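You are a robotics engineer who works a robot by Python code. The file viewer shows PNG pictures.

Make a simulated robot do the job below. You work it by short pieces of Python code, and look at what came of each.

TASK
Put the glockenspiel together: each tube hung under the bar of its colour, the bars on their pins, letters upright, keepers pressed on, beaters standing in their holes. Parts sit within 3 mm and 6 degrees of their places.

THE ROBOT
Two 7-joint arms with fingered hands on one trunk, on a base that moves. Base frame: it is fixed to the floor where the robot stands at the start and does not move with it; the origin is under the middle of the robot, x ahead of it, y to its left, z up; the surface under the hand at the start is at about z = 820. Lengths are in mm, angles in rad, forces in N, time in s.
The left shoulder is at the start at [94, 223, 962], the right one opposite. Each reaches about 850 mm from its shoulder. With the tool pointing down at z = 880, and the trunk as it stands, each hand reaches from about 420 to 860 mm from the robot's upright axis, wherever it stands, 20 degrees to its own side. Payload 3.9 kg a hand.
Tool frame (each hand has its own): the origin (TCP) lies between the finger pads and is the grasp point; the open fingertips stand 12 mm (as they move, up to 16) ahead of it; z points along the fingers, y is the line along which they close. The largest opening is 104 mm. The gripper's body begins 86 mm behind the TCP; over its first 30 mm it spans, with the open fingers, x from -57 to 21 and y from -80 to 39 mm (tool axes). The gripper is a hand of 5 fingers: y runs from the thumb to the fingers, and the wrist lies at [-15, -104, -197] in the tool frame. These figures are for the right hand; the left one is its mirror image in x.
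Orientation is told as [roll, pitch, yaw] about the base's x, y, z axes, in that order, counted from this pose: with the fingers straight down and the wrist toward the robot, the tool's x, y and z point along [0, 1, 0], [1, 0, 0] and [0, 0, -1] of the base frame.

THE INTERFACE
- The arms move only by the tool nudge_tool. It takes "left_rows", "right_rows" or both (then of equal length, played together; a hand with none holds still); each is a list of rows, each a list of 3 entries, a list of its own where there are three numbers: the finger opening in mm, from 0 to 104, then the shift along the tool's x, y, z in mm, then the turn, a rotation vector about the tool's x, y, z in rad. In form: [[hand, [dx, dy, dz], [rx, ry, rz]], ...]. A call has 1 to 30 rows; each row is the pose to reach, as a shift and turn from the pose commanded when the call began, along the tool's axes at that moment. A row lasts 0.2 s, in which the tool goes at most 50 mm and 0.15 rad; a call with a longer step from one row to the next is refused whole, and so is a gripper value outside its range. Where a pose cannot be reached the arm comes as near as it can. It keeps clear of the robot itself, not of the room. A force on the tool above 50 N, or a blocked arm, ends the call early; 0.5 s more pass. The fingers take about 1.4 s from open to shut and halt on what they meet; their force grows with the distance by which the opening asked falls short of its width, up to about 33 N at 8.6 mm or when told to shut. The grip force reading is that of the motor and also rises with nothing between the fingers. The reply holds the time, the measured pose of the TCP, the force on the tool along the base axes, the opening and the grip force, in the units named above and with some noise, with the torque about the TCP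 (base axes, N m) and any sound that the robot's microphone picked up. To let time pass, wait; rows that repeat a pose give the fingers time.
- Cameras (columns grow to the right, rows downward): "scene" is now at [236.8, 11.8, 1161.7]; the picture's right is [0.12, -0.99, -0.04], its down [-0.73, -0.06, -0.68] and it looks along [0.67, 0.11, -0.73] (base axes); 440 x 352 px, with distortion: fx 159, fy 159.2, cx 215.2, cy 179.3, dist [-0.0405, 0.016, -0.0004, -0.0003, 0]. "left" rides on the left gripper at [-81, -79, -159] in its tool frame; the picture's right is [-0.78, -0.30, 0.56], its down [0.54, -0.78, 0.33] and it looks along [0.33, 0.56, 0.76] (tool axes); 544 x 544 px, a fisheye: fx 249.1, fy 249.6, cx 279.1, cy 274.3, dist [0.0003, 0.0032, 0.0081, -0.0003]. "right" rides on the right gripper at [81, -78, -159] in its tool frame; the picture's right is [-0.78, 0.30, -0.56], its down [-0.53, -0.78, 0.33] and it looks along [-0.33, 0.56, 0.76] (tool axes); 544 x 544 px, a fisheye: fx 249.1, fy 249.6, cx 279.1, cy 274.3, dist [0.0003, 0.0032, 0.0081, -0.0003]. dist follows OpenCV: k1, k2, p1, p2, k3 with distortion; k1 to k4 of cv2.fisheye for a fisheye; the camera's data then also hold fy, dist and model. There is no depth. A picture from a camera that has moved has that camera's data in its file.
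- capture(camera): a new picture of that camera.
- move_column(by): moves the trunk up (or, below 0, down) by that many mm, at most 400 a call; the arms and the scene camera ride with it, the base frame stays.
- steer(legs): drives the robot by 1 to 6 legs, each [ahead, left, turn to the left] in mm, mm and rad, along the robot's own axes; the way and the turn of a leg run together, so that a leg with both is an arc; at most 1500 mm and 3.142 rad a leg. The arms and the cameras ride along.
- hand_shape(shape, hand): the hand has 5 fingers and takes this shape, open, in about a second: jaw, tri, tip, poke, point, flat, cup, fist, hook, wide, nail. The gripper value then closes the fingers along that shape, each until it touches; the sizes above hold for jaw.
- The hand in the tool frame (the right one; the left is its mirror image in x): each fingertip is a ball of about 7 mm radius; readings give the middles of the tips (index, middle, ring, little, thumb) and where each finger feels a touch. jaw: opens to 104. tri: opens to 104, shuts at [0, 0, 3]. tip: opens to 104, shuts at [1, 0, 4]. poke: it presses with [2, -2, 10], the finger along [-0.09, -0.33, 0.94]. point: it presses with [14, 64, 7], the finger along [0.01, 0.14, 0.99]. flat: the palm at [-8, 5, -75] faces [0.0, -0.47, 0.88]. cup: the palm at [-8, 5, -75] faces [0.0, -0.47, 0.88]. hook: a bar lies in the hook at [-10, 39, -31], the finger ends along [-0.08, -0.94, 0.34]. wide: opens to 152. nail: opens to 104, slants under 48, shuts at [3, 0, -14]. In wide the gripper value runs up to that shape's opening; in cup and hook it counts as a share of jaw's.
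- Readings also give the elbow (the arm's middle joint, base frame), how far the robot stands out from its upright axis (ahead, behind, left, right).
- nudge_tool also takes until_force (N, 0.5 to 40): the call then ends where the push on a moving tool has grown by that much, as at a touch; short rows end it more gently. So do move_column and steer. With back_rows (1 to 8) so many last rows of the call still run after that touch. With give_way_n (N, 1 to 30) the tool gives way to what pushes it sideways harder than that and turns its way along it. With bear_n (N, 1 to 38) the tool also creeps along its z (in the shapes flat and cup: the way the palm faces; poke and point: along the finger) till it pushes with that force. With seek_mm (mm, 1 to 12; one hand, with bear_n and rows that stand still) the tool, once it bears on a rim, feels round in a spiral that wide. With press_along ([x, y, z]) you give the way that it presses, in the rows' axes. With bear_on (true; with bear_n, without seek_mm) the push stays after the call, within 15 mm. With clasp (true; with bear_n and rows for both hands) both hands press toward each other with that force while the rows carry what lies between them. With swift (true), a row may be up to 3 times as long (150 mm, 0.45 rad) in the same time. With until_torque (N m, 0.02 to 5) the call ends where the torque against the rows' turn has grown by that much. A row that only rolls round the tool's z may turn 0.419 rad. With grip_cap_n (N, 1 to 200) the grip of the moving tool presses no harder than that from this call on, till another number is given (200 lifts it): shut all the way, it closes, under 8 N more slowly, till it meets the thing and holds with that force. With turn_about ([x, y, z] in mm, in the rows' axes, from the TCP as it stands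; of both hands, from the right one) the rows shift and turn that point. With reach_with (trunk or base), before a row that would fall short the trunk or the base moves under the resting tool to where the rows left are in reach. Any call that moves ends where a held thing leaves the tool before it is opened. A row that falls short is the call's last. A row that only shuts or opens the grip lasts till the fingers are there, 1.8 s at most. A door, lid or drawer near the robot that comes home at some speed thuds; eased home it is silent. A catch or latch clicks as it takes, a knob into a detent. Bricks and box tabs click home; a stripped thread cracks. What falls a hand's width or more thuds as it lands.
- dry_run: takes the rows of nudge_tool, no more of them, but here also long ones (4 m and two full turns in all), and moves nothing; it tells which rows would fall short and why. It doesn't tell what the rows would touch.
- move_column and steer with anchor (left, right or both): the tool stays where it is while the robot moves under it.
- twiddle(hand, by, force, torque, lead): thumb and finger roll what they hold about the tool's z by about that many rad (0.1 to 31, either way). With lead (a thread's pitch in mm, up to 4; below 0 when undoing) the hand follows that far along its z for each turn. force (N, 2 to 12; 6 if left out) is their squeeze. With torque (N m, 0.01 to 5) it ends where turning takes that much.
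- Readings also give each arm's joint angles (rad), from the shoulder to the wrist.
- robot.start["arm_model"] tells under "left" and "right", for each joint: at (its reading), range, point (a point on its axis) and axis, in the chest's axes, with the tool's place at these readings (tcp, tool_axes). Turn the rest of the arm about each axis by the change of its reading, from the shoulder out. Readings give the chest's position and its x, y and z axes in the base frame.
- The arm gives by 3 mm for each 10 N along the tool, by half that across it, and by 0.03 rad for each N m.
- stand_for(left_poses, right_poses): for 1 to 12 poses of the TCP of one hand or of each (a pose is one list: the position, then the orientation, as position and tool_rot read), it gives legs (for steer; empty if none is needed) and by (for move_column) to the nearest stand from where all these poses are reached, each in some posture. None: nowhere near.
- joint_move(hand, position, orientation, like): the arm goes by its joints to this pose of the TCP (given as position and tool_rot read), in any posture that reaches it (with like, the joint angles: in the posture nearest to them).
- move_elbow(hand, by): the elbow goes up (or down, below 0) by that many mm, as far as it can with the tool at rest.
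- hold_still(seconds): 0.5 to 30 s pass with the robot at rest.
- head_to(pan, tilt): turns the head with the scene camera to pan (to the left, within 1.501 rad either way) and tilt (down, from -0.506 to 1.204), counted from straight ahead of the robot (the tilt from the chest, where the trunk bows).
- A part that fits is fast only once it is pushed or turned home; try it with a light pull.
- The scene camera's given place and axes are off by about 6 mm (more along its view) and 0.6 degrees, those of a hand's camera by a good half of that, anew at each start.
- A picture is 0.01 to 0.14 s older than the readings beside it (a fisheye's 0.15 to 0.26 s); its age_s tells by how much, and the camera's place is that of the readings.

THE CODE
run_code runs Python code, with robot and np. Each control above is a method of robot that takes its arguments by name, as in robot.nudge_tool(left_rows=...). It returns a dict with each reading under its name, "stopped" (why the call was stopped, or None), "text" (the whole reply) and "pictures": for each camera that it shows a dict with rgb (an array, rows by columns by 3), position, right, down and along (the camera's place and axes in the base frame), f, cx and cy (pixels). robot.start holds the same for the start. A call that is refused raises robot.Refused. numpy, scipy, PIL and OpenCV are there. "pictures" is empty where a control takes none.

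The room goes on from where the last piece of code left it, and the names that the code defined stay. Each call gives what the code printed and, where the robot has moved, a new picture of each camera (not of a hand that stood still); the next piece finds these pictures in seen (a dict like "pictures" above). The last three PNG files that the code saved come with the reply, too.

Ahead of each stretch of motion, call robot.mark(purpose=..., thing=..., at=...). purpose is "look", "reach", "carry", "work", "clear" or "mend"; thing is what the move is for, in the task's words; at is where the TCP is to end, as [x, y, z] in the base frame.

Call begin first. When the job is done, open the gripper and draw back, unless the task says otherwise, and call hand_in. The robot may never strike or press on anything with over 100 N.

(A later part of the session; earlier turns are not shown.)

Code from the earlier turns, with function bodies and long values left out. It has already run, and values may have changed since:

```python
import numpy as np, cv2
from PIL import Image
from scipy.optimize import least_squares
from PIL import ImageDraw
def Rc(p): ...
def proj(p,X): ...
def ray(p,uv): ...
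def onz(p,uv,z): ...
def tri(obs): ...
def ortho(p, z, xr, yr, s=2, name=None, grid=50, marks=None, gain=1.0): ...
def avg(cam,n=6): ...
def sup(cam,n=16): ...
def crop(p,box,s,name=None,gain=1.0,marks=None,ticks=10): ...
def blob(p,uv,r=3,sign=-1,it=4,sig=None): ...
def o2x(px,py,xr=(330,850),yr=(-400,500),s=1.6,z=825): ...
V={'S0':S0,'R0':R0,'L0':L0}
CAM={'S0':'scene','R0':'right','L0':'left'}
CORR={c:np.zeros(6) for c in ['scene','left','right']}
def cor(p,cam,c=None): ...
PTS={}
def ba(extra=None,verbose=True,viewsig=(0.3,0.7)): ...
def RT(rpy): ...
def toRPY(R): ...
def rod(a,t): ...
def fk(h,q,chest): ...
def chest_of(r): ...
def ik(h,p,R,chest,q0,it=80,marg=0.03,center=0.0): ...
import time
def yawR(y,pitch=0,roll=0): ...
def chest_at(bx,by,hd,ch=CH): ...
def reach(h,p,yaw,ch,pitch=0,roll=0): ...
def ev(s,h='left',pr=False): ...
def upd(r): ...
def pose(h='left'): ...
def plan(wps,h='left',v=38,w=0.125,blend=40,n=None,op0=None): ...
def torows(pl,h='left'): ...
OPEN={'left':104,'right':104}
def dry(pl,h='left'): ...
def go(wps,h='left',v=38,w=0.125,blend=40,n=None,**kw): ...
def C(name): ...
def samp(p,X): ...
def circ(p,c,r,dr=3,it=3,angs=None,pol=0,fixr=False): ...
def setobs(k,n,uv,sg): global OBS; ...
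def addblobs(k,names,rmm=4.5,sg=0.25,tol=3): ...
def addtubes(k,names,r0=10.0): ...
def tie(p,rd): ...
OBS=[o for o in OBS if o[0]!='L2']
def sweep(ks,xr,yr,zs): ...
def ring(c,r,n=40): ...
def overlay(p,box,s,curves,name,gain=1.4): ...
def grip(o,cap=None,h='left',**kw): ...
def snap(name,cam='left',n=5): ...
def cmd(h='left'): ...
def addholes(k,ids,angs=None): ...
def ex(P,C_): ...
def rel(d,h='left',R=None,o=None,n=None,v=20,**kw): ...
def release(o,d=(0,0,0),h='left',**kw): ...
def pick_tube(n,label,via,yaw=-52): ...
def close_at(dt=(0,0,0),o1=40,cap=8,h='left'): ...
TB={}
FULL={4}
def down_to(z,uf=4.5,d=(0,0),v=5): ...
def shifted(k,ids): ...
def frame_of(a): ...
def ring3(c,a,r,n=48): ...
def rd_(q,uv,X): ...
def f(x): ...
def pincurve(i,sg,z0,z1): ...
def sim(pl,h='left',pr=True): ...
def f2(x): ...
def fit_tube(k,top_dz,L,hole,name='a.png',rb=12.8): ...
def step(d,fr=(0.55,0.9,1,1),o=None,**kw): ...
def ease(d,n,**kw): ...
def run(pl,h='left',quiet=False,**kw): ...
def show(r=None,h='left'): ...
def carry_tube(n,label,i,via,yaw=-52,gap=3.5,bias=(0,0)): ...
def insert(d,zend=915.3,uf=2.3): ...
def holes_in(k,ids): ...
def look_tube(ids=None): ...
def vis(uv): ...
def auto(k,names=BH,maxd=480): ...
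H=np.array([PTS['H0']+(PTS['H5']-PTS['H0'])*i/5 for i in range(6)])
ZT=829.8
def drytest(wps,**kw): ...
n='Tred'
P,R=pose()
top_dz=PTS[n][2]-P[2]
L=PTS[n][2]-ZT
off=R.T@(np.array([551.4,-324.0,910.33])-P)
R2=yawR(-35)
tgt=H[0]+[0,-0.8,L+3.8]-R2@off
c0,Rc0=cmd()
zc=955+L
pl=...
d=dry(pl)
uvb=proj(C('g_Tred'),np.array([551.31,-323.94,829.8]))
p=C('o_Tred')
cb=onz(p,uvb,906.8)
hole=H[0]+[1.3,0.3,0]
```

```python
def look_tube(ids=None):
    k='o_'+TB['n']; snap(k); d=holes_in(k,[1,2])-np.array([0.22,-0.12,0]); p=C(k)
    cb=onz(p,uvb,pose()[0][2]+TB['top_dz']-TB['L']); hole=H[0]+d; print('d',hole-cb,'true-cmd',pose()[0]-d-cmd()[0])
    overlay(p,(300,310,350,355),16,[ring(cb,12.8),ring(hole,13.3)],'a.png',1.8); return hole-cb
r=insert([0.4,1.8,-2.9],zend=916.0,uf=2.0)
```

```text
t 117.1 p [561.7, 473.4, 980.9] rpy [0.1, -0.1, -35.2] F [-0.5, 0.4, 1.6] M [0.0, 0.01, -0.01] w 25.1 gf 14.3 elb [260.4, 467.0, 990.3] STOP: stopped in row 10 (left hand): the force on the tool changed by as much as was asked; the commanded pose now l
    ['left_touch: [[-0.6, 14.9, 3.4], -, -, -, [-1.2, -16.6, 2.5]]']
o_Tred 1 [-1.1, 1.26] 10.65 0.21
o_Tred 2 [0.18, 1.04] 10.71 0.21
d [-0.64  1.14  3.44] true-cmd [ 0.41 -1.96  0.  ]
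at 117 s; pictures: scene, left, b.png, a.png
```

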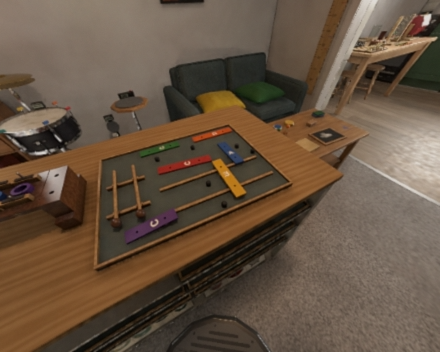

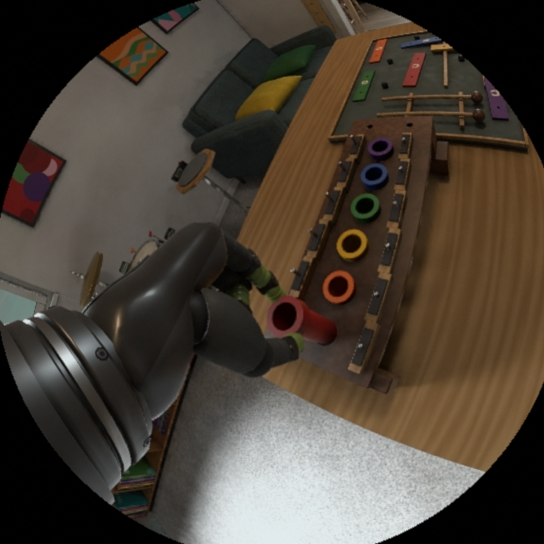

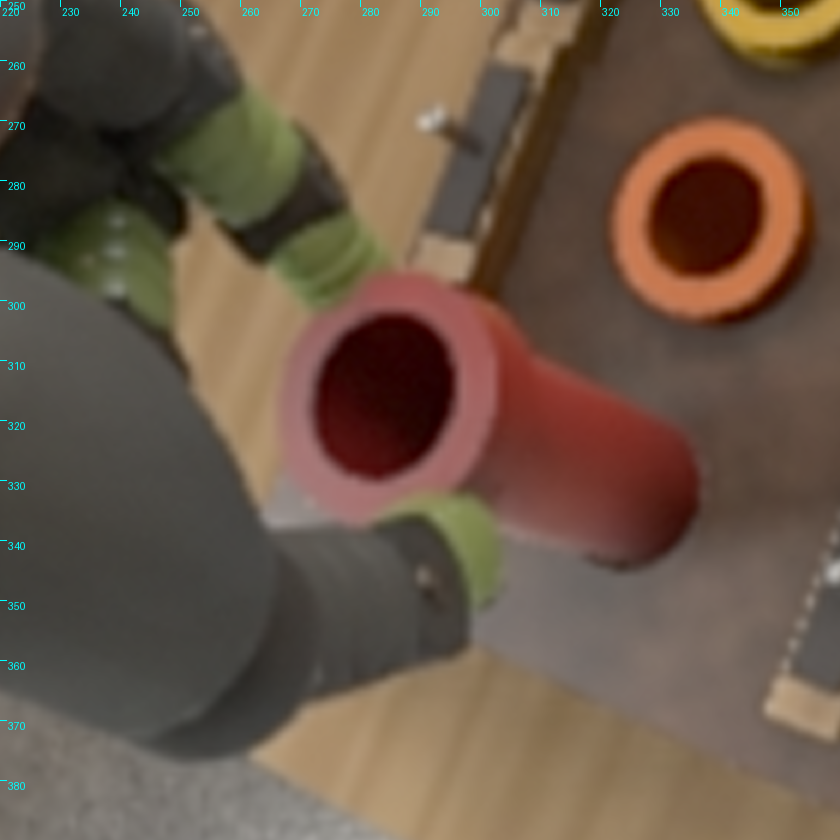

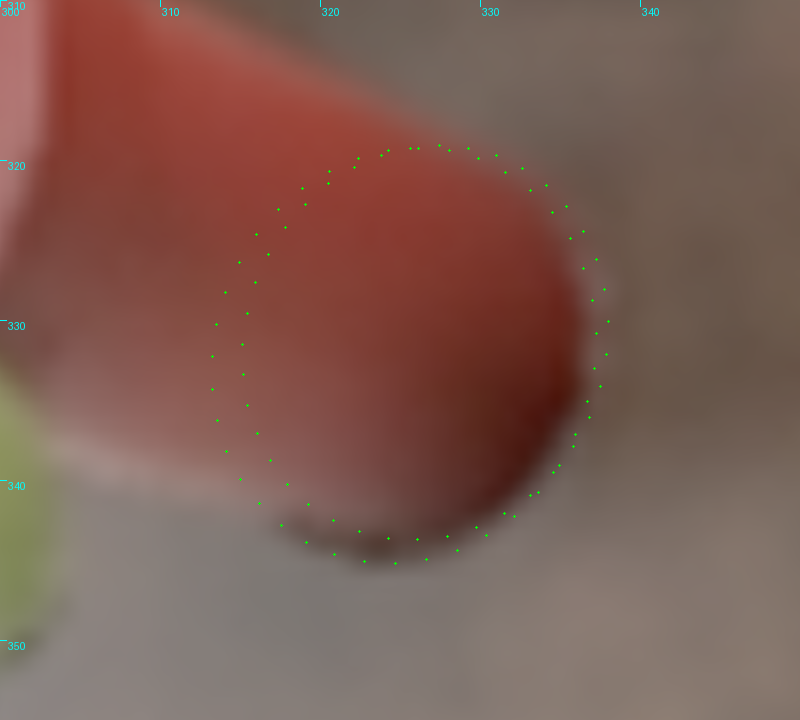

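```python
c,R=cmd(); a=c+[-0.5,1.3,0]
pl=[(c+[-0.3,0.8,0.3],R,0),(a+[0,0,0.3],R,0)]+[(a+[0,0,-0.7*(j+1)],R,0) for j in range(8)]
r=run(pl,until_force=2); look_tube()
```

```text
t 118.7 p [561.7, 473.2, 980.3] rpy [0.1, -0.2, -35.2] F [1.0, 0.5, 1.7] M [-0.01, -0.02, 0.0] w 25.1 gf 14.8 elb [260.4, 467.0, 990.3] STOP: stopped in row 5 (left hand): the force on the tool changed by as much as was asked; the commanded pose now li
    ['left_touch: [[-1.2, 15.2, 4.7], -, -, -, [-1.3, -17.2, 3.3]]']
o_Tred 1 [-0.32, 0.18] 10.7 0.18
o_Tred 2 [0.83, -0.19] 10.8 0.22
d [-0.06  0.27  4.04] true-cmd [-0.31 -1.   -0.6 ]
at 119 s; pictures: scene, a.png
```

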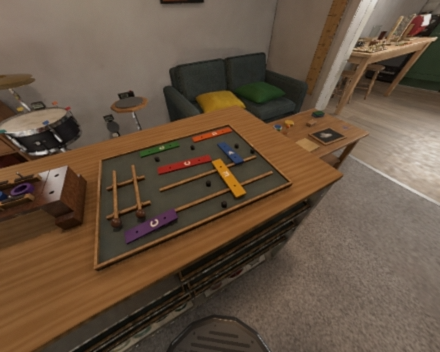

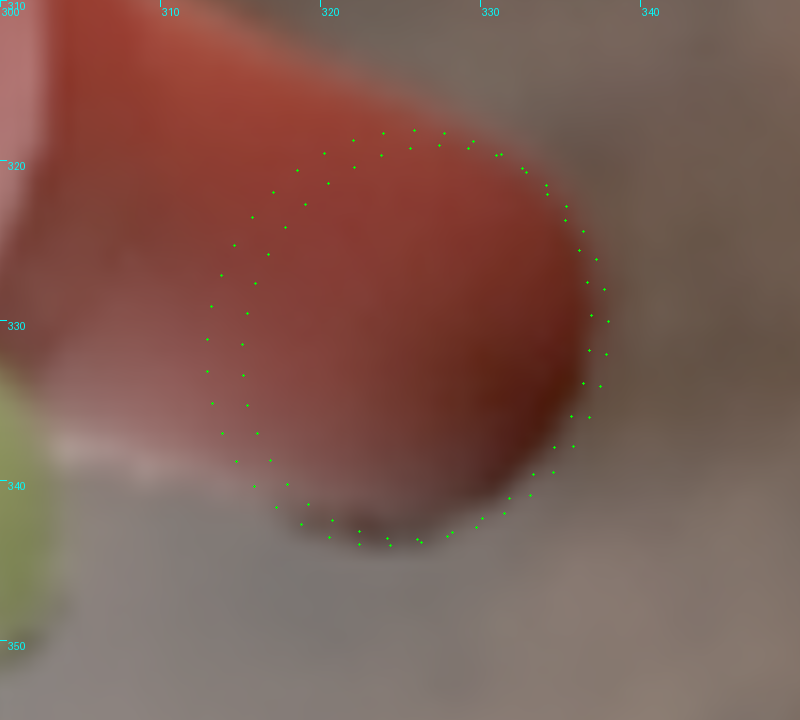

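```python
for i in range(1,6): PTS['U%d'%i]=H[i]+[0,0,11]
def addU(k,ids):
    p=C(k)
    for i in ids:
        c,rr,e=circ(p,PTS['U%d'%i],10.7,dr=3,pol=1)
        if e<0.33 and abs(rr-10.7)<0.5: setobs(k,'U%d'%i,proj(p,c),0.15)
        else: print('bad',k,i,rr,e)
V['r2']=V['o_Tred'];CAM['r2']='left';V['r1']=V['ins'];CAM['r1']='left'
for k,ids in {'o_Tgrn':[1,2,4,5],'preB':[1,2,4,5],'o_Tyel':[1,4,5],'o_Tpur':[1,4],'m1':[4],'r1':[1,2,3,4,5],'r2':[1,2,3,4,5]}.items():
    addU(k,ids); auto(k,['bh1','bh2','pur1','pur2','red1','red2','grn1'],650)
for k,ids in {'o_Tgrn':[0],'o_Tyel':[0,3],'o_Tpur':[2,3],'m1':[0,3,5],'h4':[1,2,3,5],'preB':[0]}.items():
    p=C(k)
    for i in ids:
        c,rr,e=circ(p,H[i],13.3,dr=2.5)
        if e<0.33 and abs(rr-13.3)<0.35: setobs(k,'H%d'%i,proj(p,c),0.25)
        else: print('bad',k,i,rr,e)
ex1=ex
def ex(P,C_):
    fl=[n for n in ['U%d'%i for i in range(6)] if n in P]
    return np.concatenate([ex1(P,C_),[(P[n][2]-np.mean([P[m][2] for m in fl]))/0.15 for n in fl]])
t=time.time(); ba(ex,verbose=1,viewsig=(1.0,1.8)); print(time.time()-t)
for n in PTS:
    if n[0] in 'HU' or n[:2]=='bh': print(n,PTS[n])
```

```text
bad m1 5 13.101448425231164 0.3369632121053354
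cost 46.0 n 607
scene [ 2.13 -5.42 -7.45 -2.14 10.5   0.9 ] +- [1.74 2.06 2.14 3.87 3.18 2.42]
left [-0.43  2.13  3.14 -4.34  0.74 -5.61] +- [0.88 0.96 1.79 1.31 1.5  1.33]
right [ 1.08  2.99 -0.57 -2.88  1.95  0.13] +- [1.75 1.68 1.98 2.71 2.67 2.29]
B0 rms 0.10 [ 0.31 -1.33  1.88 -0.1   0.8   1.19] []
L0 rms 0.10 [-0.01  0.65  1.03 -0.68 -0.63 -0.87] []
L1 rms 0.09 [0.77 1.13 0.41 0.19 0.68 1.76] []
L2b rms 0.07 [-0.76  0.14  1.3  -0.57 -0.95 -0.7 ] []
R0 rms 0.08 [ 0.12  0.3  -0.04 -0.36  0.25  0.02] []
S0 rms 0.13 [ 0.08 -0.19 -0.11 -0.08  0.36  0.04] []
g rms 0.08 [-0.81  1.15 -1.1   0.52 -0.62 -0.11] []
h1 rms 0.08 [-0.09  0.17 -0.58  0.68  1.39  0.16] []
h4 rms 0.08 [-0.44  0.26 -1.44 -1.49 -0.51  1.96] []
m1 rms 0.06 [ 0.13  0.48 -0.19 -0.54 -0.23  0.13] []
o_Tgrn rms 0.06 [ 0.37  0.05 -0.54  1.39  0.06 -1.21] []
o_Tpur rms 0.08 [-0.04 -0.31  0.89  0.39  0.43  0.6 ] []
o_Tyel rms 0.07 [ 0.16  2.44 -0.87  0.45  0.68  0.02] []
preB rms 0.06 [ 0.91 -0.35  0.22 -0.77  0.29  0.07] []
pre_Tgrn rms 0.06 [-0.89 -0.32  0.75 -0.34 -0.74 -0.72] []
pre_Torg rms 0.08 [ 0.48 -0.04 -1.17  0.36  0.   -0.4 ] []
pre_Tpur rms 0.05 [-0.21 -0.91 -0.24  0.54 -0.27 -0.08] []
pre_Tyel rms 0.05 [-0.25 -0.9  -0.05  0.33  0.53  0.11] []
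r1 rms 0.06 [ 0.07 -1.36  0.52 -0.02 -0.36 -1.27] []
r2 rms 0.08 [ 0.01 -0.33 -0.07 -0.78 -0.5  -1.03] []
8.266093969345093
bh1 [628.85 189.77 904.75]
bh2 [569.68 181.74 904.75]
H0 [560.26 472.32 904.71]
H1 [566.63 425.65 904.72]
H5 [591.91 240.01 904.69]
U1 [565.84 425.91 915.85]
U2 [573.59 379.17 915.86]
U3 [578.33 332.36 915.85]
U4 [584.68 286.89 915.85]
U5 [592.6  240.53 915.85]
H2 [572.8  379.28 904.77]
H3 [579.12 332.87 904.73]
at 119 s; pictures: none, as the robot has not moved
```

```python
H=np.array([PTS['H0']+(PTS['H5']-PTS['H0'])*i/5 for i in range(6)]); ZT=830.6
ang=np.arctan2(H[5,0]-H[0,0],H[0,1]-H[5,1]); FU=np.array([np.cos(ang),np.sin(ang),0]); FW=np.array([np.sin(ang),-np.cos(ang),0])
def pnp(k,obs,sig=(1.3,2.0),pr=True):
    X=np.array([o[0] for o in obs]);U=np.array([o[1] for o in obs]);S=np.array([o[2] for o in obs])
    f=lambda x:np.concatenate([((proj(cor(V[k],'left',CORR['left']+x),X)-U)/S[:,None]).ravel(),x/np.repeat(sig,3)])
    s=least_squares(f,np.zeros(6),loss='soft_l1',f_scale=1.5); q=cor(V[k],'left',CORR['left']+s.x)
    # true pose of the tool from this camera
    p=C(k); P=np.array(V[k]['read']['left_position']); R=RT(V[k]['read']['left_tool_rot']); dR=Rc(q).T@Rc(p)
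    q['P']=q['position']+dR@(P-p['position']); q['R']=dR@R
    if pr: print('pnp',k,len(obs),'rms %.2f'%np.sqrt(((proj(q,X)-U)**2).mean()),'true-read',q['P']-P)
    return q
def frame_obs(k,us,bh=True):
    p=C(k); ob=[]
    for i in us:
        if not vis(proj(p,PTS['U%d'%i])): continue
        c,rr,e=circ(p,PTS['U%d'%i],10.7,dr=3,pol=1)
        if e<0.33 and abs(rr-10.7)<0.5: ob.append((PTS['U%d'%i],proj(p,c),0.15))
    if bh:
        for n in ['bh1','bh2']:
            uv=proj(p,PTS[n]); d=np.linalg.norm(PTS[n]-p['position'])
            if vis(uv):
                u2=blob(p,uv,max(2.5,8*p['f']/d),it=8)
                if np.linalg.norm(u2-uv)<3: ob.append((PTS[n],u2,0.2))
    return ob
def look_tube(ids=None):
    k='o_'+TB['n']; snap(k); q=pnp(k,frame_obs(k,[1,2,3,4,5]))
    cb=onz(q,uvb,q['P'][2]+TB['top_dz']-TB['L']); print('d',H[0]-cb,'true-cmd',q['P']-cmd()[0])
    im=overlay(q,(300,310,350,355),14,[ring(cb,12.8),ring(H[0],13.3)],'a.png',1.8); im2=crop(q,(300,310,350,355),14,None,1.8)
    w=Image.new('RGB',(im.width*2,im.height)); w.paste(im,(0,0)); w.paste(im2,(im.width,0)); w.save('a.png')
r=step([0,0.3,2.8],fr=(0.7,1,1)); look_tube()
```

```text
t 119.5 p [561.5, 475.3, 983.6] rpy [0.1, -0.1, -35.2] F [1.1, -0.1, -0.3] M [-0.03, -0.04, -0.02] w 25.1 gf 13.7 elb [263.8, 466.5, 991.5] 
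    ['left_touch: [[-1.4, 15.3, 4.3], -, -, -, [-2.0, -18.0, 3.2]]']
pnp o_Tred 7 rms 0.08 true-read [ 0.17 -1.62 -1.16]
d [ 0.23 -0.49  2.66] true-cmd [-0.3  -0.7  -1.26]
at 120 s; pictures: scene, a.png
```

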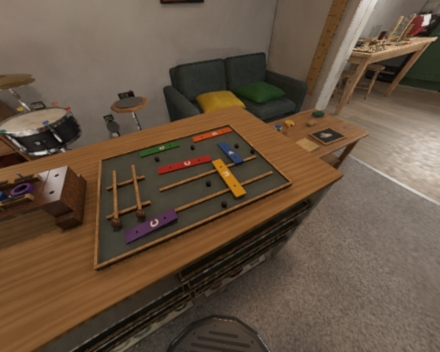

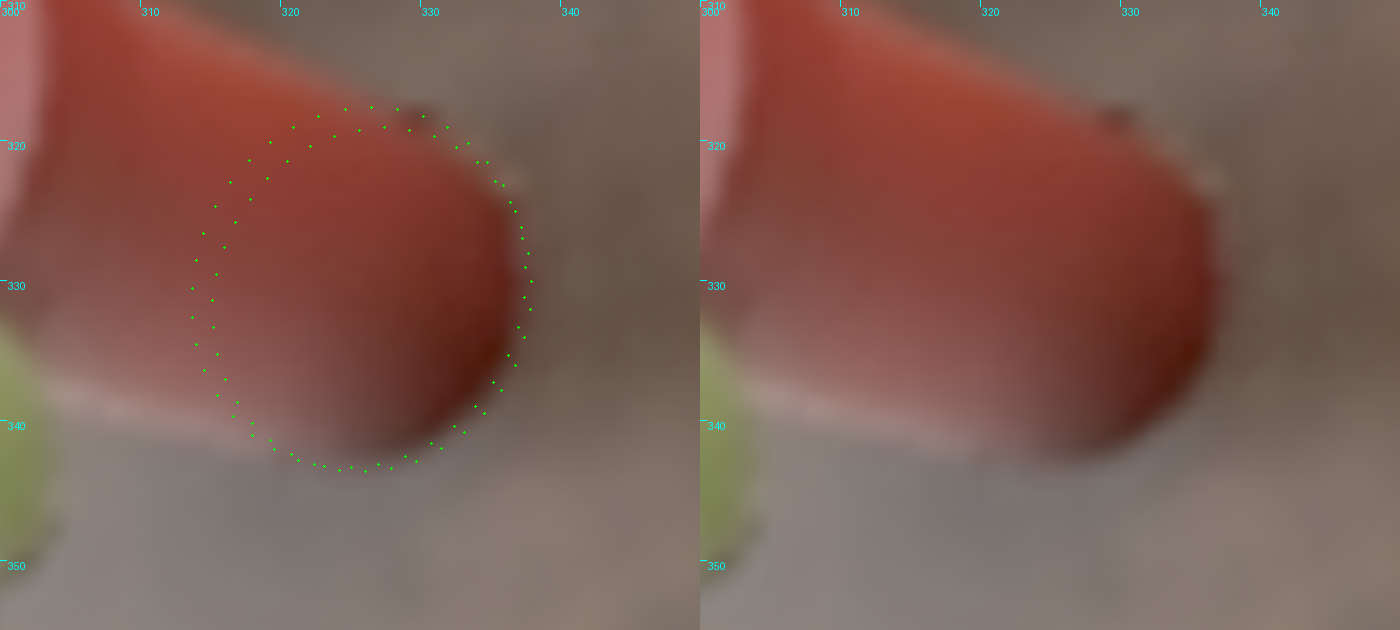

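```python
r=insert([0.1,-0.2,-3.0],zend=916.3,uf=2.0)
```

```text
t 124.4 p [561.5, 474.0, 916.3] rpy [0.1, -0.2, -35.2] F [-0.1, 0.1, 0.3] M [-0.04, 0.01, 0.02] w 25.3 gf 14.1 elb [225.5, 470.0, 975.7] 
    ['left_touch: [[-1.0, 14.9, 3.6], -, -, -, [-1.7, -16.7, 2.9]]']
at 124 s; pictures: scene, left, b.png
```

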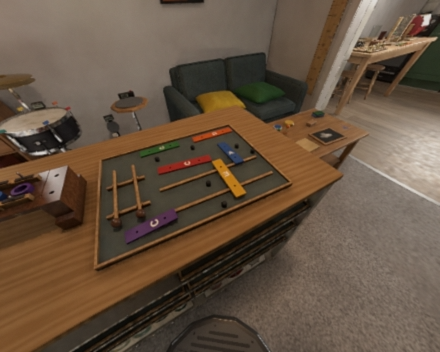

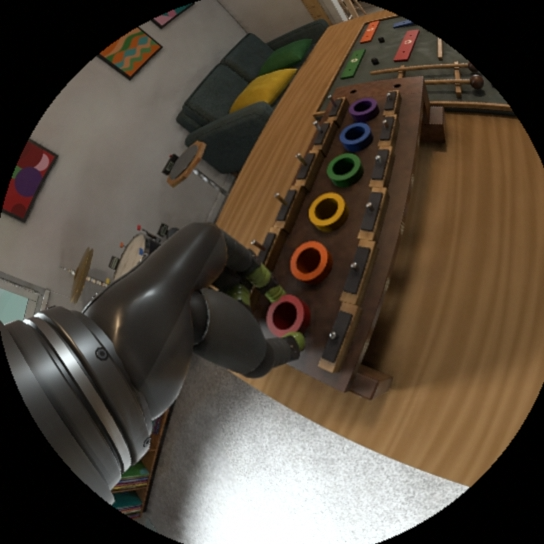

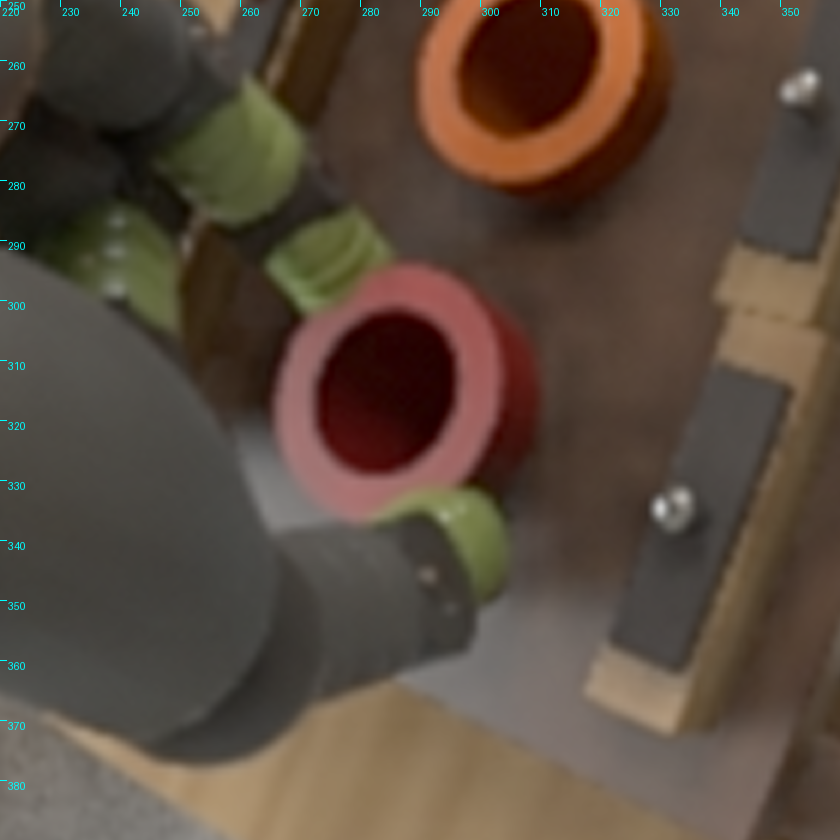

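```python
robot.mark(purpose='clear',thing='red tube',at=[560,440,985])
grip(38); FULL.add(0); snap('rel0')
BARS={'red':('red1','red2',0),'org':('org1','org2',1),'yel':('yel2','yel1',2),'grn':('grn1','grn2',3),'blu':('blu1','blu2',4),'pur':('pur1','pur2',5)} # far hole, near hole, slot
def barframe(b):
    A,B_=PTS[BARS[b][0]],PTS[BARS[b][1]]; u=(A-B_)/np.linalg.norm(A-B_); w=np.cross(u,[0,0,1.]); w/=np.linalg.norm(w); return (A+B_)/2,u,w,np.cross(w,u),np.linalg.norm(A-B_)
for b in BARS:
    c,u,w,nn,sp=barframe(b); print(b,c,'dir %.1f'%np.degrees(np.arctan2(u[1],u[0])),'tilt %.1f'%np.degrees(np.arcsin(u[2])),'spacing %.1f'%sp)
def plane(p,c,u,w,ur,wr,s,name=None,gain=1.5,grid=10):
    us=np.arange(ur[1],ur[0],-1/s); ws=np.arange(wr[0],wr[1],1/s); Wg,Ug=np.meshgrid(ws,us)
    a=samp(p,c+Ug[...,None]*u+Wg[...,None]*w); a=255*(np.clip(a,0,255)/255)**(1/gain); im=Image.fromarray(a.astype(np.uint8)); d=ImageDraw.Draw(im,'RGBA')
    if grid:
        for x in np.arange(np.ceil(ur[0]/grid)*grid,ur[1],grid): d.line([0,(ur[1]-x)*s,im.width,(ur[1]-x)*s],fill=(255,255,255,50)); d.text((2,(ur[1]-x)*s),'%d'%x,fill=(0,255,255))
        for x in np.arange(np.ceil(wr[0]/grid)*grid,wr[1],grid): d.line([(x-wr[0])*s,0,(x-wr[0])*s,im.height],fill=(255,255,255,50)); d.text(((x-wr[0])*s+2,2),'%d'%x,fill=(0,255,255))
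    if name: im.save(name)
    return im
def hcat(ims,name):
    w=Image.new('RGB',(sum(i.width for i in ims),max(i.height for i in ims))); x=0
    for i in ims: w.paste(i,(x,0)); x+=i.width
    w.save(name)
ims=[]
for b,k in [('red','pre_Tgrn'),('org','pre_Tgrn'),('yel','pre_Tpur'),('grn','pre_Tyel'),('blu','pre_Tgrn'),('pur','pre_Tpur')]:
    q=pnp(k,[(PTS[o[1]],o[2],o[3]) for o in OBS if o[0]==k and o[1] in PTS]); c,u,w,nn,sp=barframe(b); ims.append(plane(q,c,u,w,(-95,95),(-25,25),5))
hcat(ims,'a.png')
crop(C('pre_Tpur'),(255,125,400,200),10,'b.png',1.5)
```

```text
t 126.0 p [561.0, 474.2, 916.0] rpy [0.1, -0.2, -35.2] F [-0.1, 0.5, -0.4] M [-0.01, 0.0, 0.02] w 41.6 gf 0.0 elb [221.2, 474.5, 977.1] 
    ['left_mean force: [-0.11, 0.02, 0.24]']
red [ 640.18 -123.45  835.35] dir 91.5 tilt 0.0 spacing 93.6
org [ 773.93 -256.8   835.38] dir 96.8 tilt -0.0 spacing 88.3
yel [ 538.21 -227.42  844.28] dir -172.9 tilt -0.1 spacing 83.2
grn [752.6  -54.09 835.13] dir 97.2 tilt 0.4 spacing 76.6
blu [ 643.01 -276.22  840.23] dir 7.0 tilt -4.3 spacing 72.0
pur [456.44 -10.9  840.65] dir 99.6 tilt -5.3 spacing 66.1
pnp pre_Tgrn 3 rms 0.05 true-read [1.32 0.23 0.01]
pnp pre_Tgrn 3 rms 0.05 true-read [1.32 0.23 0.01]
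pnp pre_Tpur 6 rms 0.05 true-read [ 0.12 -0.86  0.68]
pnp pre_Tyel 9 rms 0.05 true-read [ 0.15 -0.87  0.46]
pnp pre_Tgrn 3 rms 0.05 true-read [1.32 0.23 0.01]
pnp pre_Tpur 6 rms 0.05 true-read [ 0.12 -0.86  0.68]
at 126 s; pictures: scene, left, a.png, b.png
```

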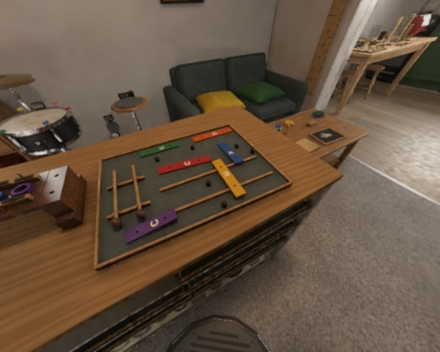

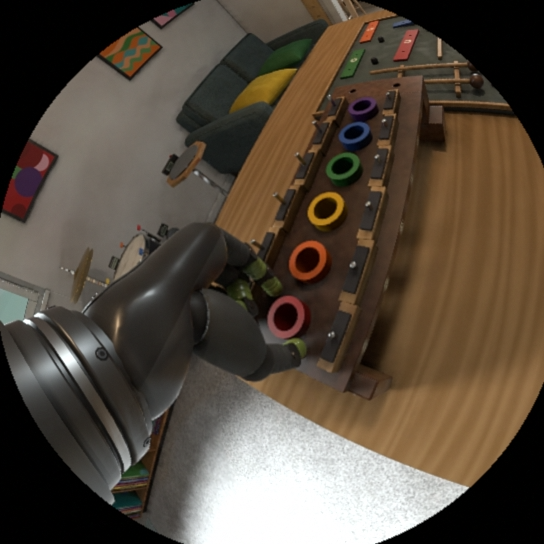

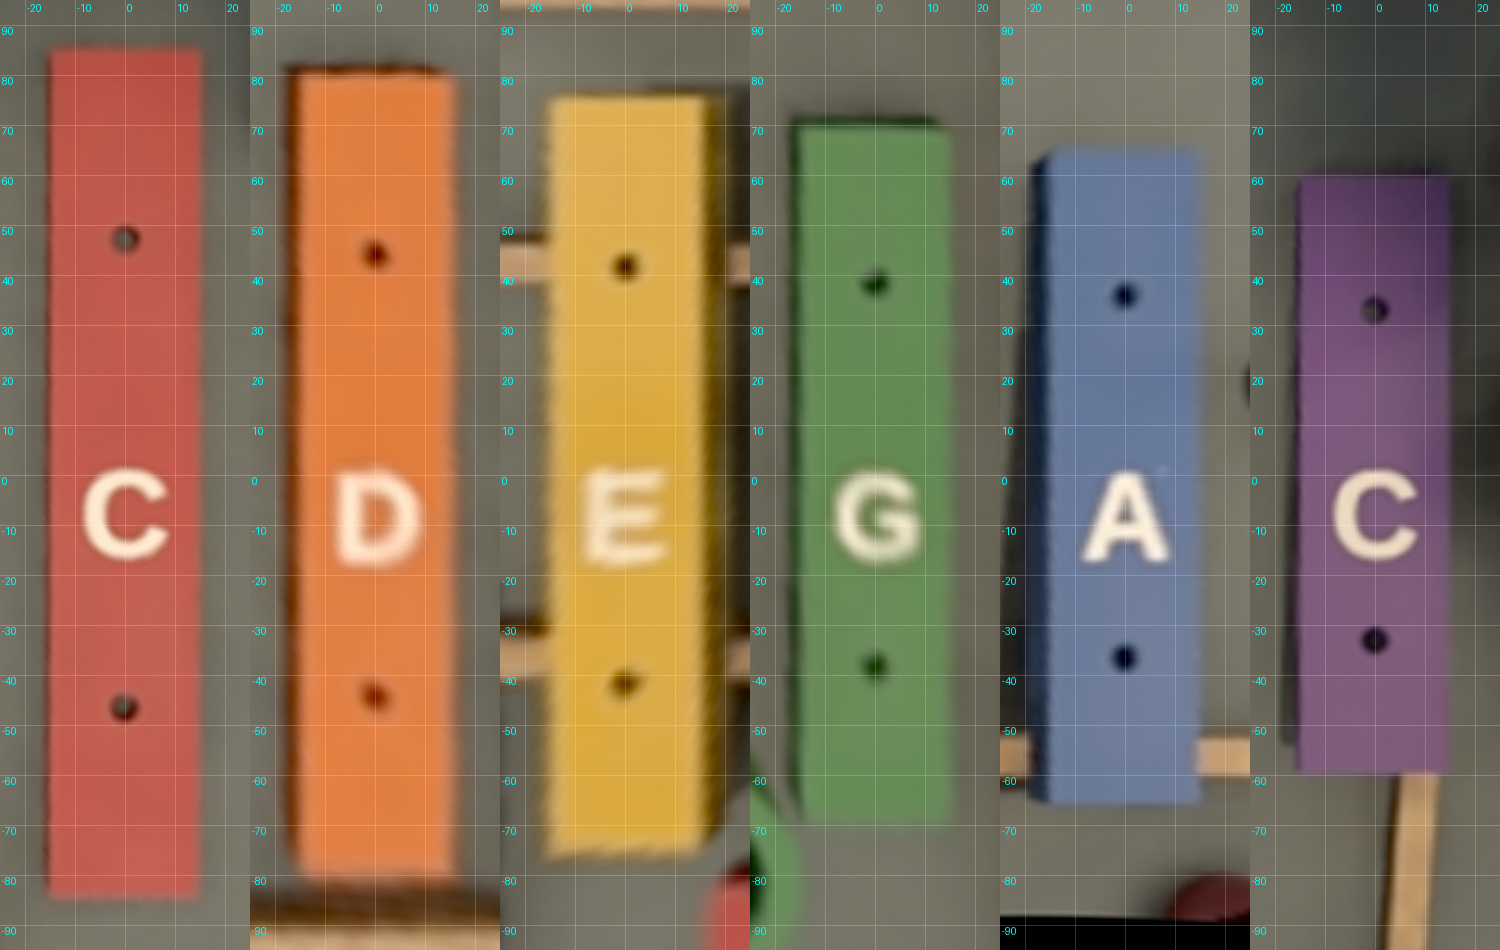

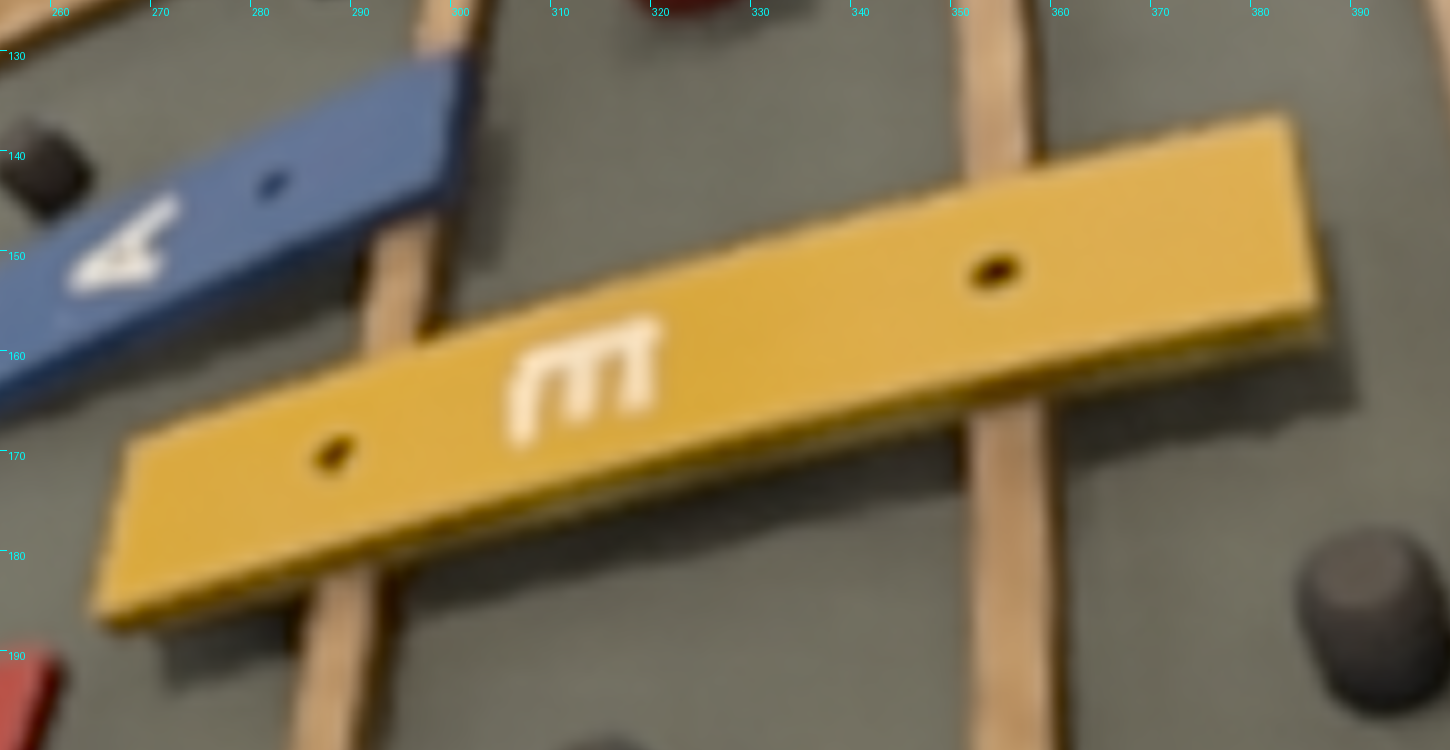

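```python
SP=[93.6,88.3,83.2,76.7,72.0,66.1]
def viewq(k): return pnp(k,[(PTS[o[1]],o[2],o[3]) for o in OBS if o[0]==k and o[1] in PTS],pr=False)
Q={k:viewq(k) for k in ['h1','h4','m1','o_Tgrn','o_Tyel','o_Tpur','preB','r1','r2']}
Q['rel0']=pnp('rel0',frame_obs('rel0',[1,2,3,4,5]))
def pin(i,sg,z): return H[i]*[1,1,0]+sg*FU*SP[i]/2+[0,0,z]
rows=[]
for i in range(6):
    for sg,z in [(-1,927.3),(1,935.5)]:
        X=pin(i,sg,z); ob=[]
        for k,q in Q.items():
            uv=proj(q,X); d=np.linalg.norm(X-q['position'])
            if not vis(uv) or d>290: continue
            r=4.0*q['f']/d; u2=blob(q,uv,r,sign=1,it=5); g=cv2.getRectSubPix(q['rgb'].astype(np.float32),(1,1),tuple(map(float,u2)))[0,0]
            if np.linalg.norm(u2-uv)<2.5 and g.min()>90 and g.min()>0.7*g.max(): ob.append((q,u2))
        if len(ob)>=3:
            Xp,e=tri(ob); print(i,sg,len(ob),'du %.2f w %.2f z %.1f'%((Xp-X)@FU,(Xp-X)@FW,Xp[2]),np.abs(e).max())
def pinring(i,sg,z,r=1.8): return ring(pin(i,sg,z),r,12)
cv=[pinring(i,-1,z) for i in range(6) for z in (921,927)]+[pinring(i,1,z) for i in range(6) for z in (921,935)]
ims=[]
for k,i,sg in [('rel0',0,-1),('rel0',1,1),('h4',4,-1),('h4',2,1),('o_Tgrn',3,-1),('h1',5,1)]:
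    uv=proj(Q[k],pin(i,sg,926)).round(); b=(uv[0]-12,uv[1]-12,uv[0]+12,uv[1]+12)
    a=overlay(Q[k],b,11,cv,'c.png'); b_=crop(Q[k],b,11,None,1.4,ticks=0); w=Image.new('RGB',(a.width,a.height*2)); w.paste(a,(0,0)); w.paste(b_,(0,a.height)); ims.append(w)
hcat(ims,'a.png')
crop(C('m2'),(255,170,335,310),10,'c.png',1.3)
```

```text
pnp rel0 7 rms 0.06 true-read [ 0.21 -0.73  0.35]
0 -1 7 du 0.39 w 0.25 z 927.2 0.5
0 1 4 du 1.68 w -0.69 z 934.7 0.4
1 -1 8 du 0.42 w 0.22 z 927.1 0.6
1 1 7 du 0.51 w 0.15 z 935.8 1.4
2 -1 10 du 0.19 w 0.22 z 927.5 0.5
2 1 4 du 0.85 w -0.37 z 935.7 0.1
3 -1 10 du 0.30 w 0.22 z 927.5 0.6
3 1 5 du -0.39 w 0.14 z 936.2 1.0
4 -1 10 du 0.13 w 0.36 z 927.2 0.4
5 -1 7 du -0.08 w 0.43 z 927.4 0.5
at 126 s; pictures: a.png, c.png
```

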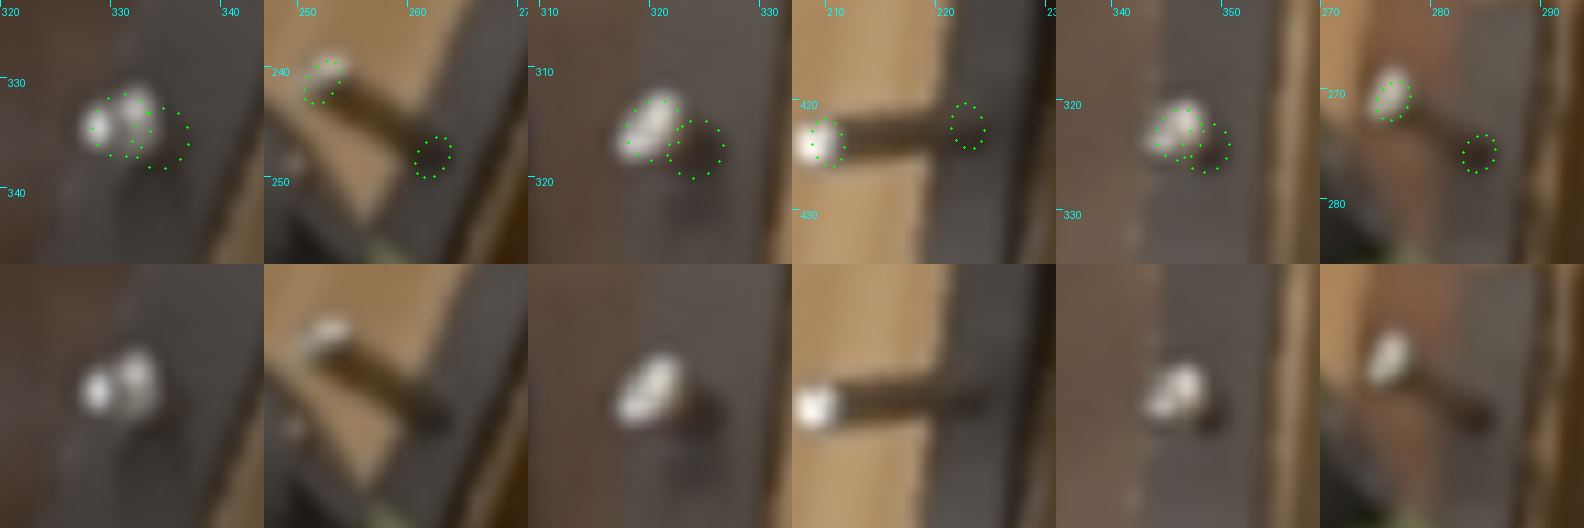

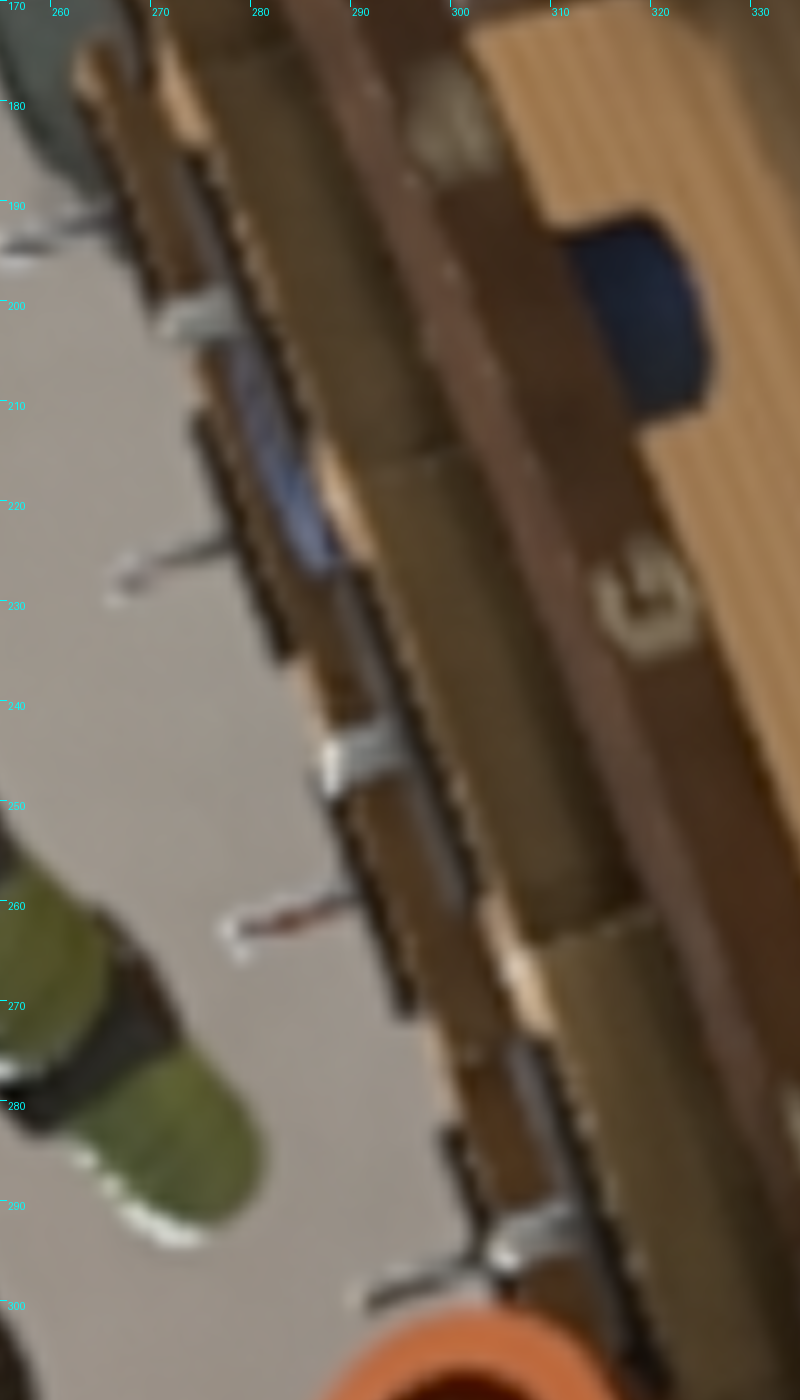

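```python
def barR(b):
    c,u,w,nn,sp=barframe(b); return np.stack([u,w,-nn],1)
cB,uB,wB,nB,sp=barframe('blu'); RB=barR('blu'); print(np.degrees(toRPY(RB)),np.linalg.det(RB))
robot.mark(purpose='reach',thing='blue bar',at=(cB+[0,0,4]).round().tolist())
c,R=cmd()
pl=plan([(c+[0,0,60],R,40),((620,150,985),yawR(-55),70),(cB+nB*55,RB,100)],v=42,blend=30); dry(pl); sim(pl[-1:])
r=run(pl)
r=upd(robot.hand_shape(shape='tri',hand='left')); OPEN['left']=104; show(r); print(r['left_fingertips'])
p=snap('b1'); print(auto('b1')); crop(p,(150,150,500,480),3.5,'a.png',1.3,ticks=20)
```

```text
[ -4.33   0.   -83.05] 1.0000000000000004
dry: every row is in reach
left fingertips at the last pose, as now bent (base frame): [[650.0, -303.0, 890.0], [659.0, -270.0, 941.0], [675.0, -266.0, 950.0], [687.0, -263.0, 954.0], [643.0, -249.0, 891.0]]
0 [ 647. -276.  895.] q [1.91, 0.28, -1.13, 1.03, 1.6, -1.37, -0.25] elb [532.  79. 977.] wr [ 664. -168. 1091.] 0.0
t 129.4 p [626.2, 49.9, 961.3] rpy [-1.2, 0.6, -61.8] F [-0.2, -0.2, -0.6] M [-0.01, 0.02, 0.0] w 81.2 gf 0.0 elb [475.0, 338.2, 959.4] STOP: stopped in row 15 (left hand): the arm was blocked (forearm on something outside); the commanded pose is now t
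    ['the left forearm leant on something, up to 27 N', 'stops so far: 1']
t 130.3 p [626.2, 50.4, 961.3] rpy [-1.2, 0.6, -61.7] F [0.0, 0.3, 0.4] M [0.01, 0.0, 0.01] w 101.2 gf 0.1 elb [475.9, 339.7, 958.0] 
    ['stops so far: 1']
[[-8.4, 59.8, 3.0], [9.3, 54.0, 3.8], [24.9, -6.9, -56.1], [36.3, -8.4, -61.7], [-0.4, -58.9, 2.4]]
['red1', 'red2', 'pur1', 'pur2', 'yel1', 'yel2', 'blu1', 'blu2', 'org1']
at 130 s; pictures: scene, left, a.png
```

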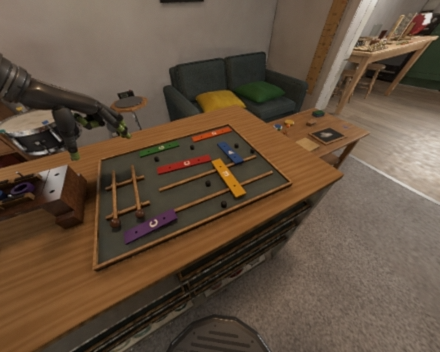

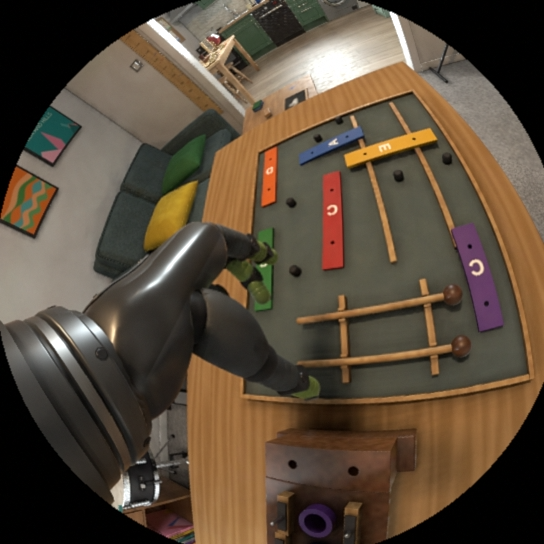

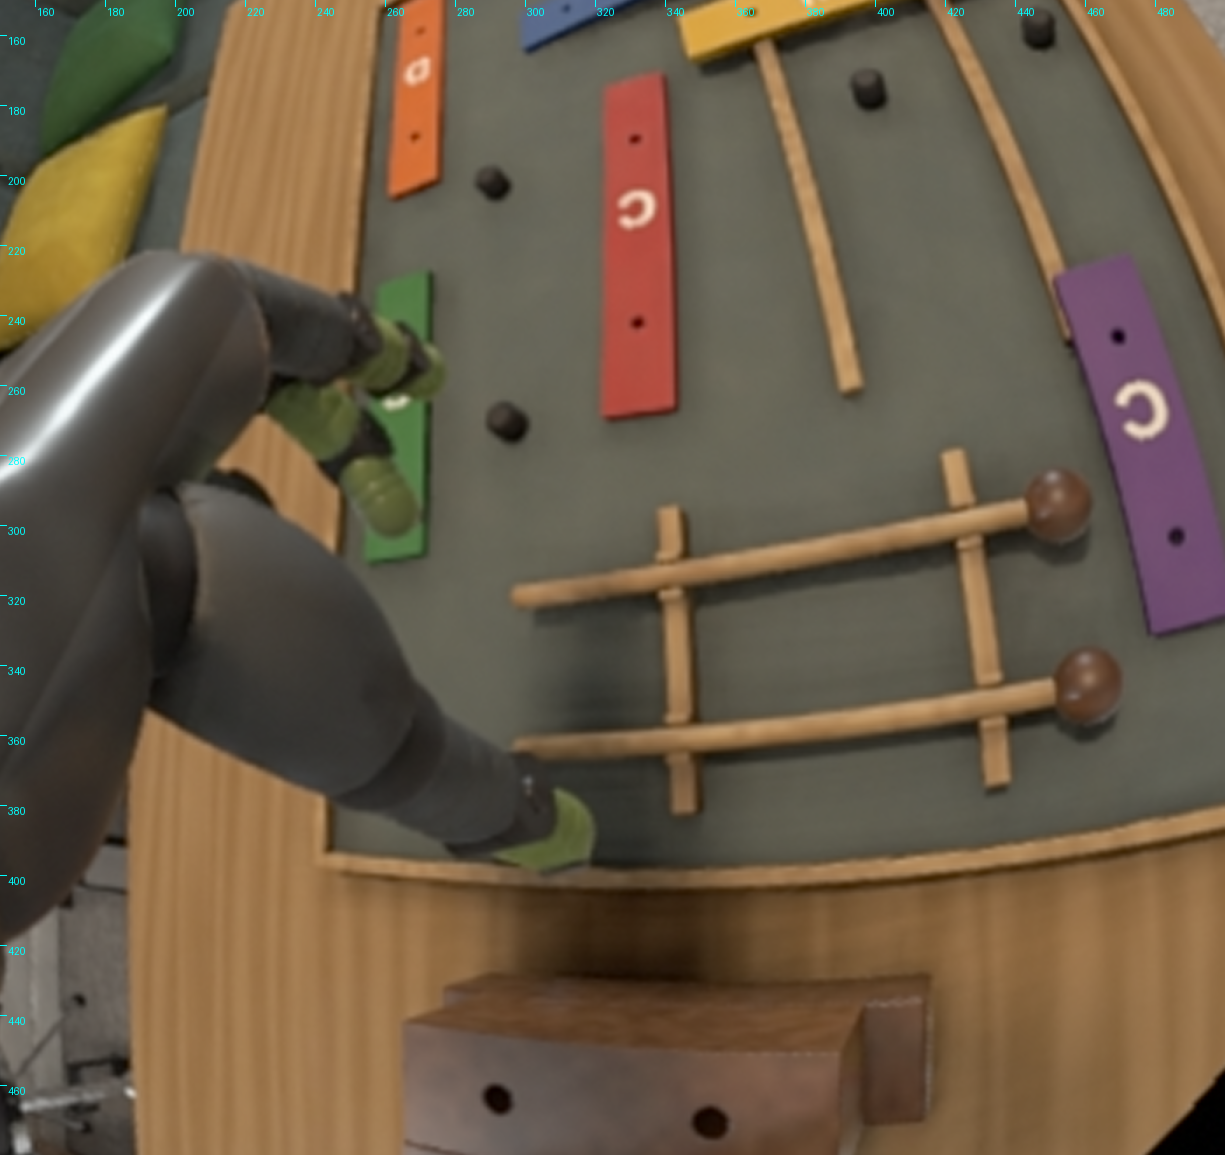

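```python
print(r['text'])
q=viewq('b1'); print(q['P']-pose()[0])
for n in ['bh1','bh2']:
    g={'bh1':(292,464),'bh2':(352.7,471)}[n]; X=onz(q,blob(q,g,7),PTS[n][2]); print(n,X,X-PTS[n])
c_,rr,e=circ(q,PTS['U5']+[3,0,0],10.7,dr=5,pol=1); print(c_,c_-PTS['U5'],rr,e)
crop(q,(230,410,440,544),6,'a.png',1.4,[proj(q,PTS[n]) for n in ['bh1','bh2','U5','U4']])
s=snap('s1','scene'); crop(s,(0,60,160,260),6,'b.png',1.5,[proj(s,PTS[n]) for n in ['bh1','bh2','U5','U4']])
s=snap('rr1','right'); crop(s,(0,40,200,300),5,'c.png',1.5)
```

```text
clock: 130.3
left_position: [626.2, 50.4, 961.3]
left_tool_rot: [-0.021, 0.011, -1.077]
left_force: [0.0, 0.3, 0.4]
left_moment: [0.01, 0.0, 0.01]
left_grip_width: 101.2
left_grip_force: 0.1
left_shape: tri
left_fingertips: [[-8.4, 59.8, 3.0], [9.3, 54.0, 3.8], [24.9, -6.9, -56.1], [36.3, -8.4, -61.7], [-0.4, -58.9, 2.4]]
left_joint angles: [1.766, 1.119, -0.726, 1.77, 1.684, -1.674, 0.038]
left_elbow: [475.9, 339.7, 958.0]
right_position: [299.3, -362.6, 1162.6]
right_tool_rot: [0.0, 0.001, -0.435]
right_force: [0.3, 0.6, -1.3]
right_moment: [-0.03, 0.0, 0.01]
right_grip_width: 103.7
right_grip_force: 0.2
right_shape: jaw
right_fingertips: [[6.2, 58.2, 3.2], [-10.9, 59.5, 4.3], [-27.9, 58.9, -0.2], [-42.8, 56.6, -18.5], [-0.1, -59.4, 2.1]]
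right_joint angles: [2.793, 0.773, -1.264, 1.714, -1.281, 2.025, -2.103]
right_elbow: [65.8, -518.1, 1157.3]
trunk travel left (down, up): [-97.0, 294.0]
robot x, y, heading: [29.9, -19.8, -0.434]
stands out: [582.0, 447.0, 588.0, 513.0]
chest position: [86.2, -42.0, 970.7]
chest axes: [[0.8644, -0.4016, -0.3025], [0.4212, 0.907, -0.0006], [0.2746, -0.1269, 0.9532]]
head pan, tilt: [0.129, 0.524]
stops so far: 1
[-0.76  0.38  0.93]
bh1 [631.78 187.92 904.75] [ 2.93 -1.85  0.  ]
bh2 [572.75 179.72 904.75] [ 3.07 -2.03  0.  ]
[595.11 239.23 915.85] [ 2.51 -1.3   0.  ] 10.849324512027163 0.11594984458143853
at 130 s; pictures: a.png, b.png, c.png
```

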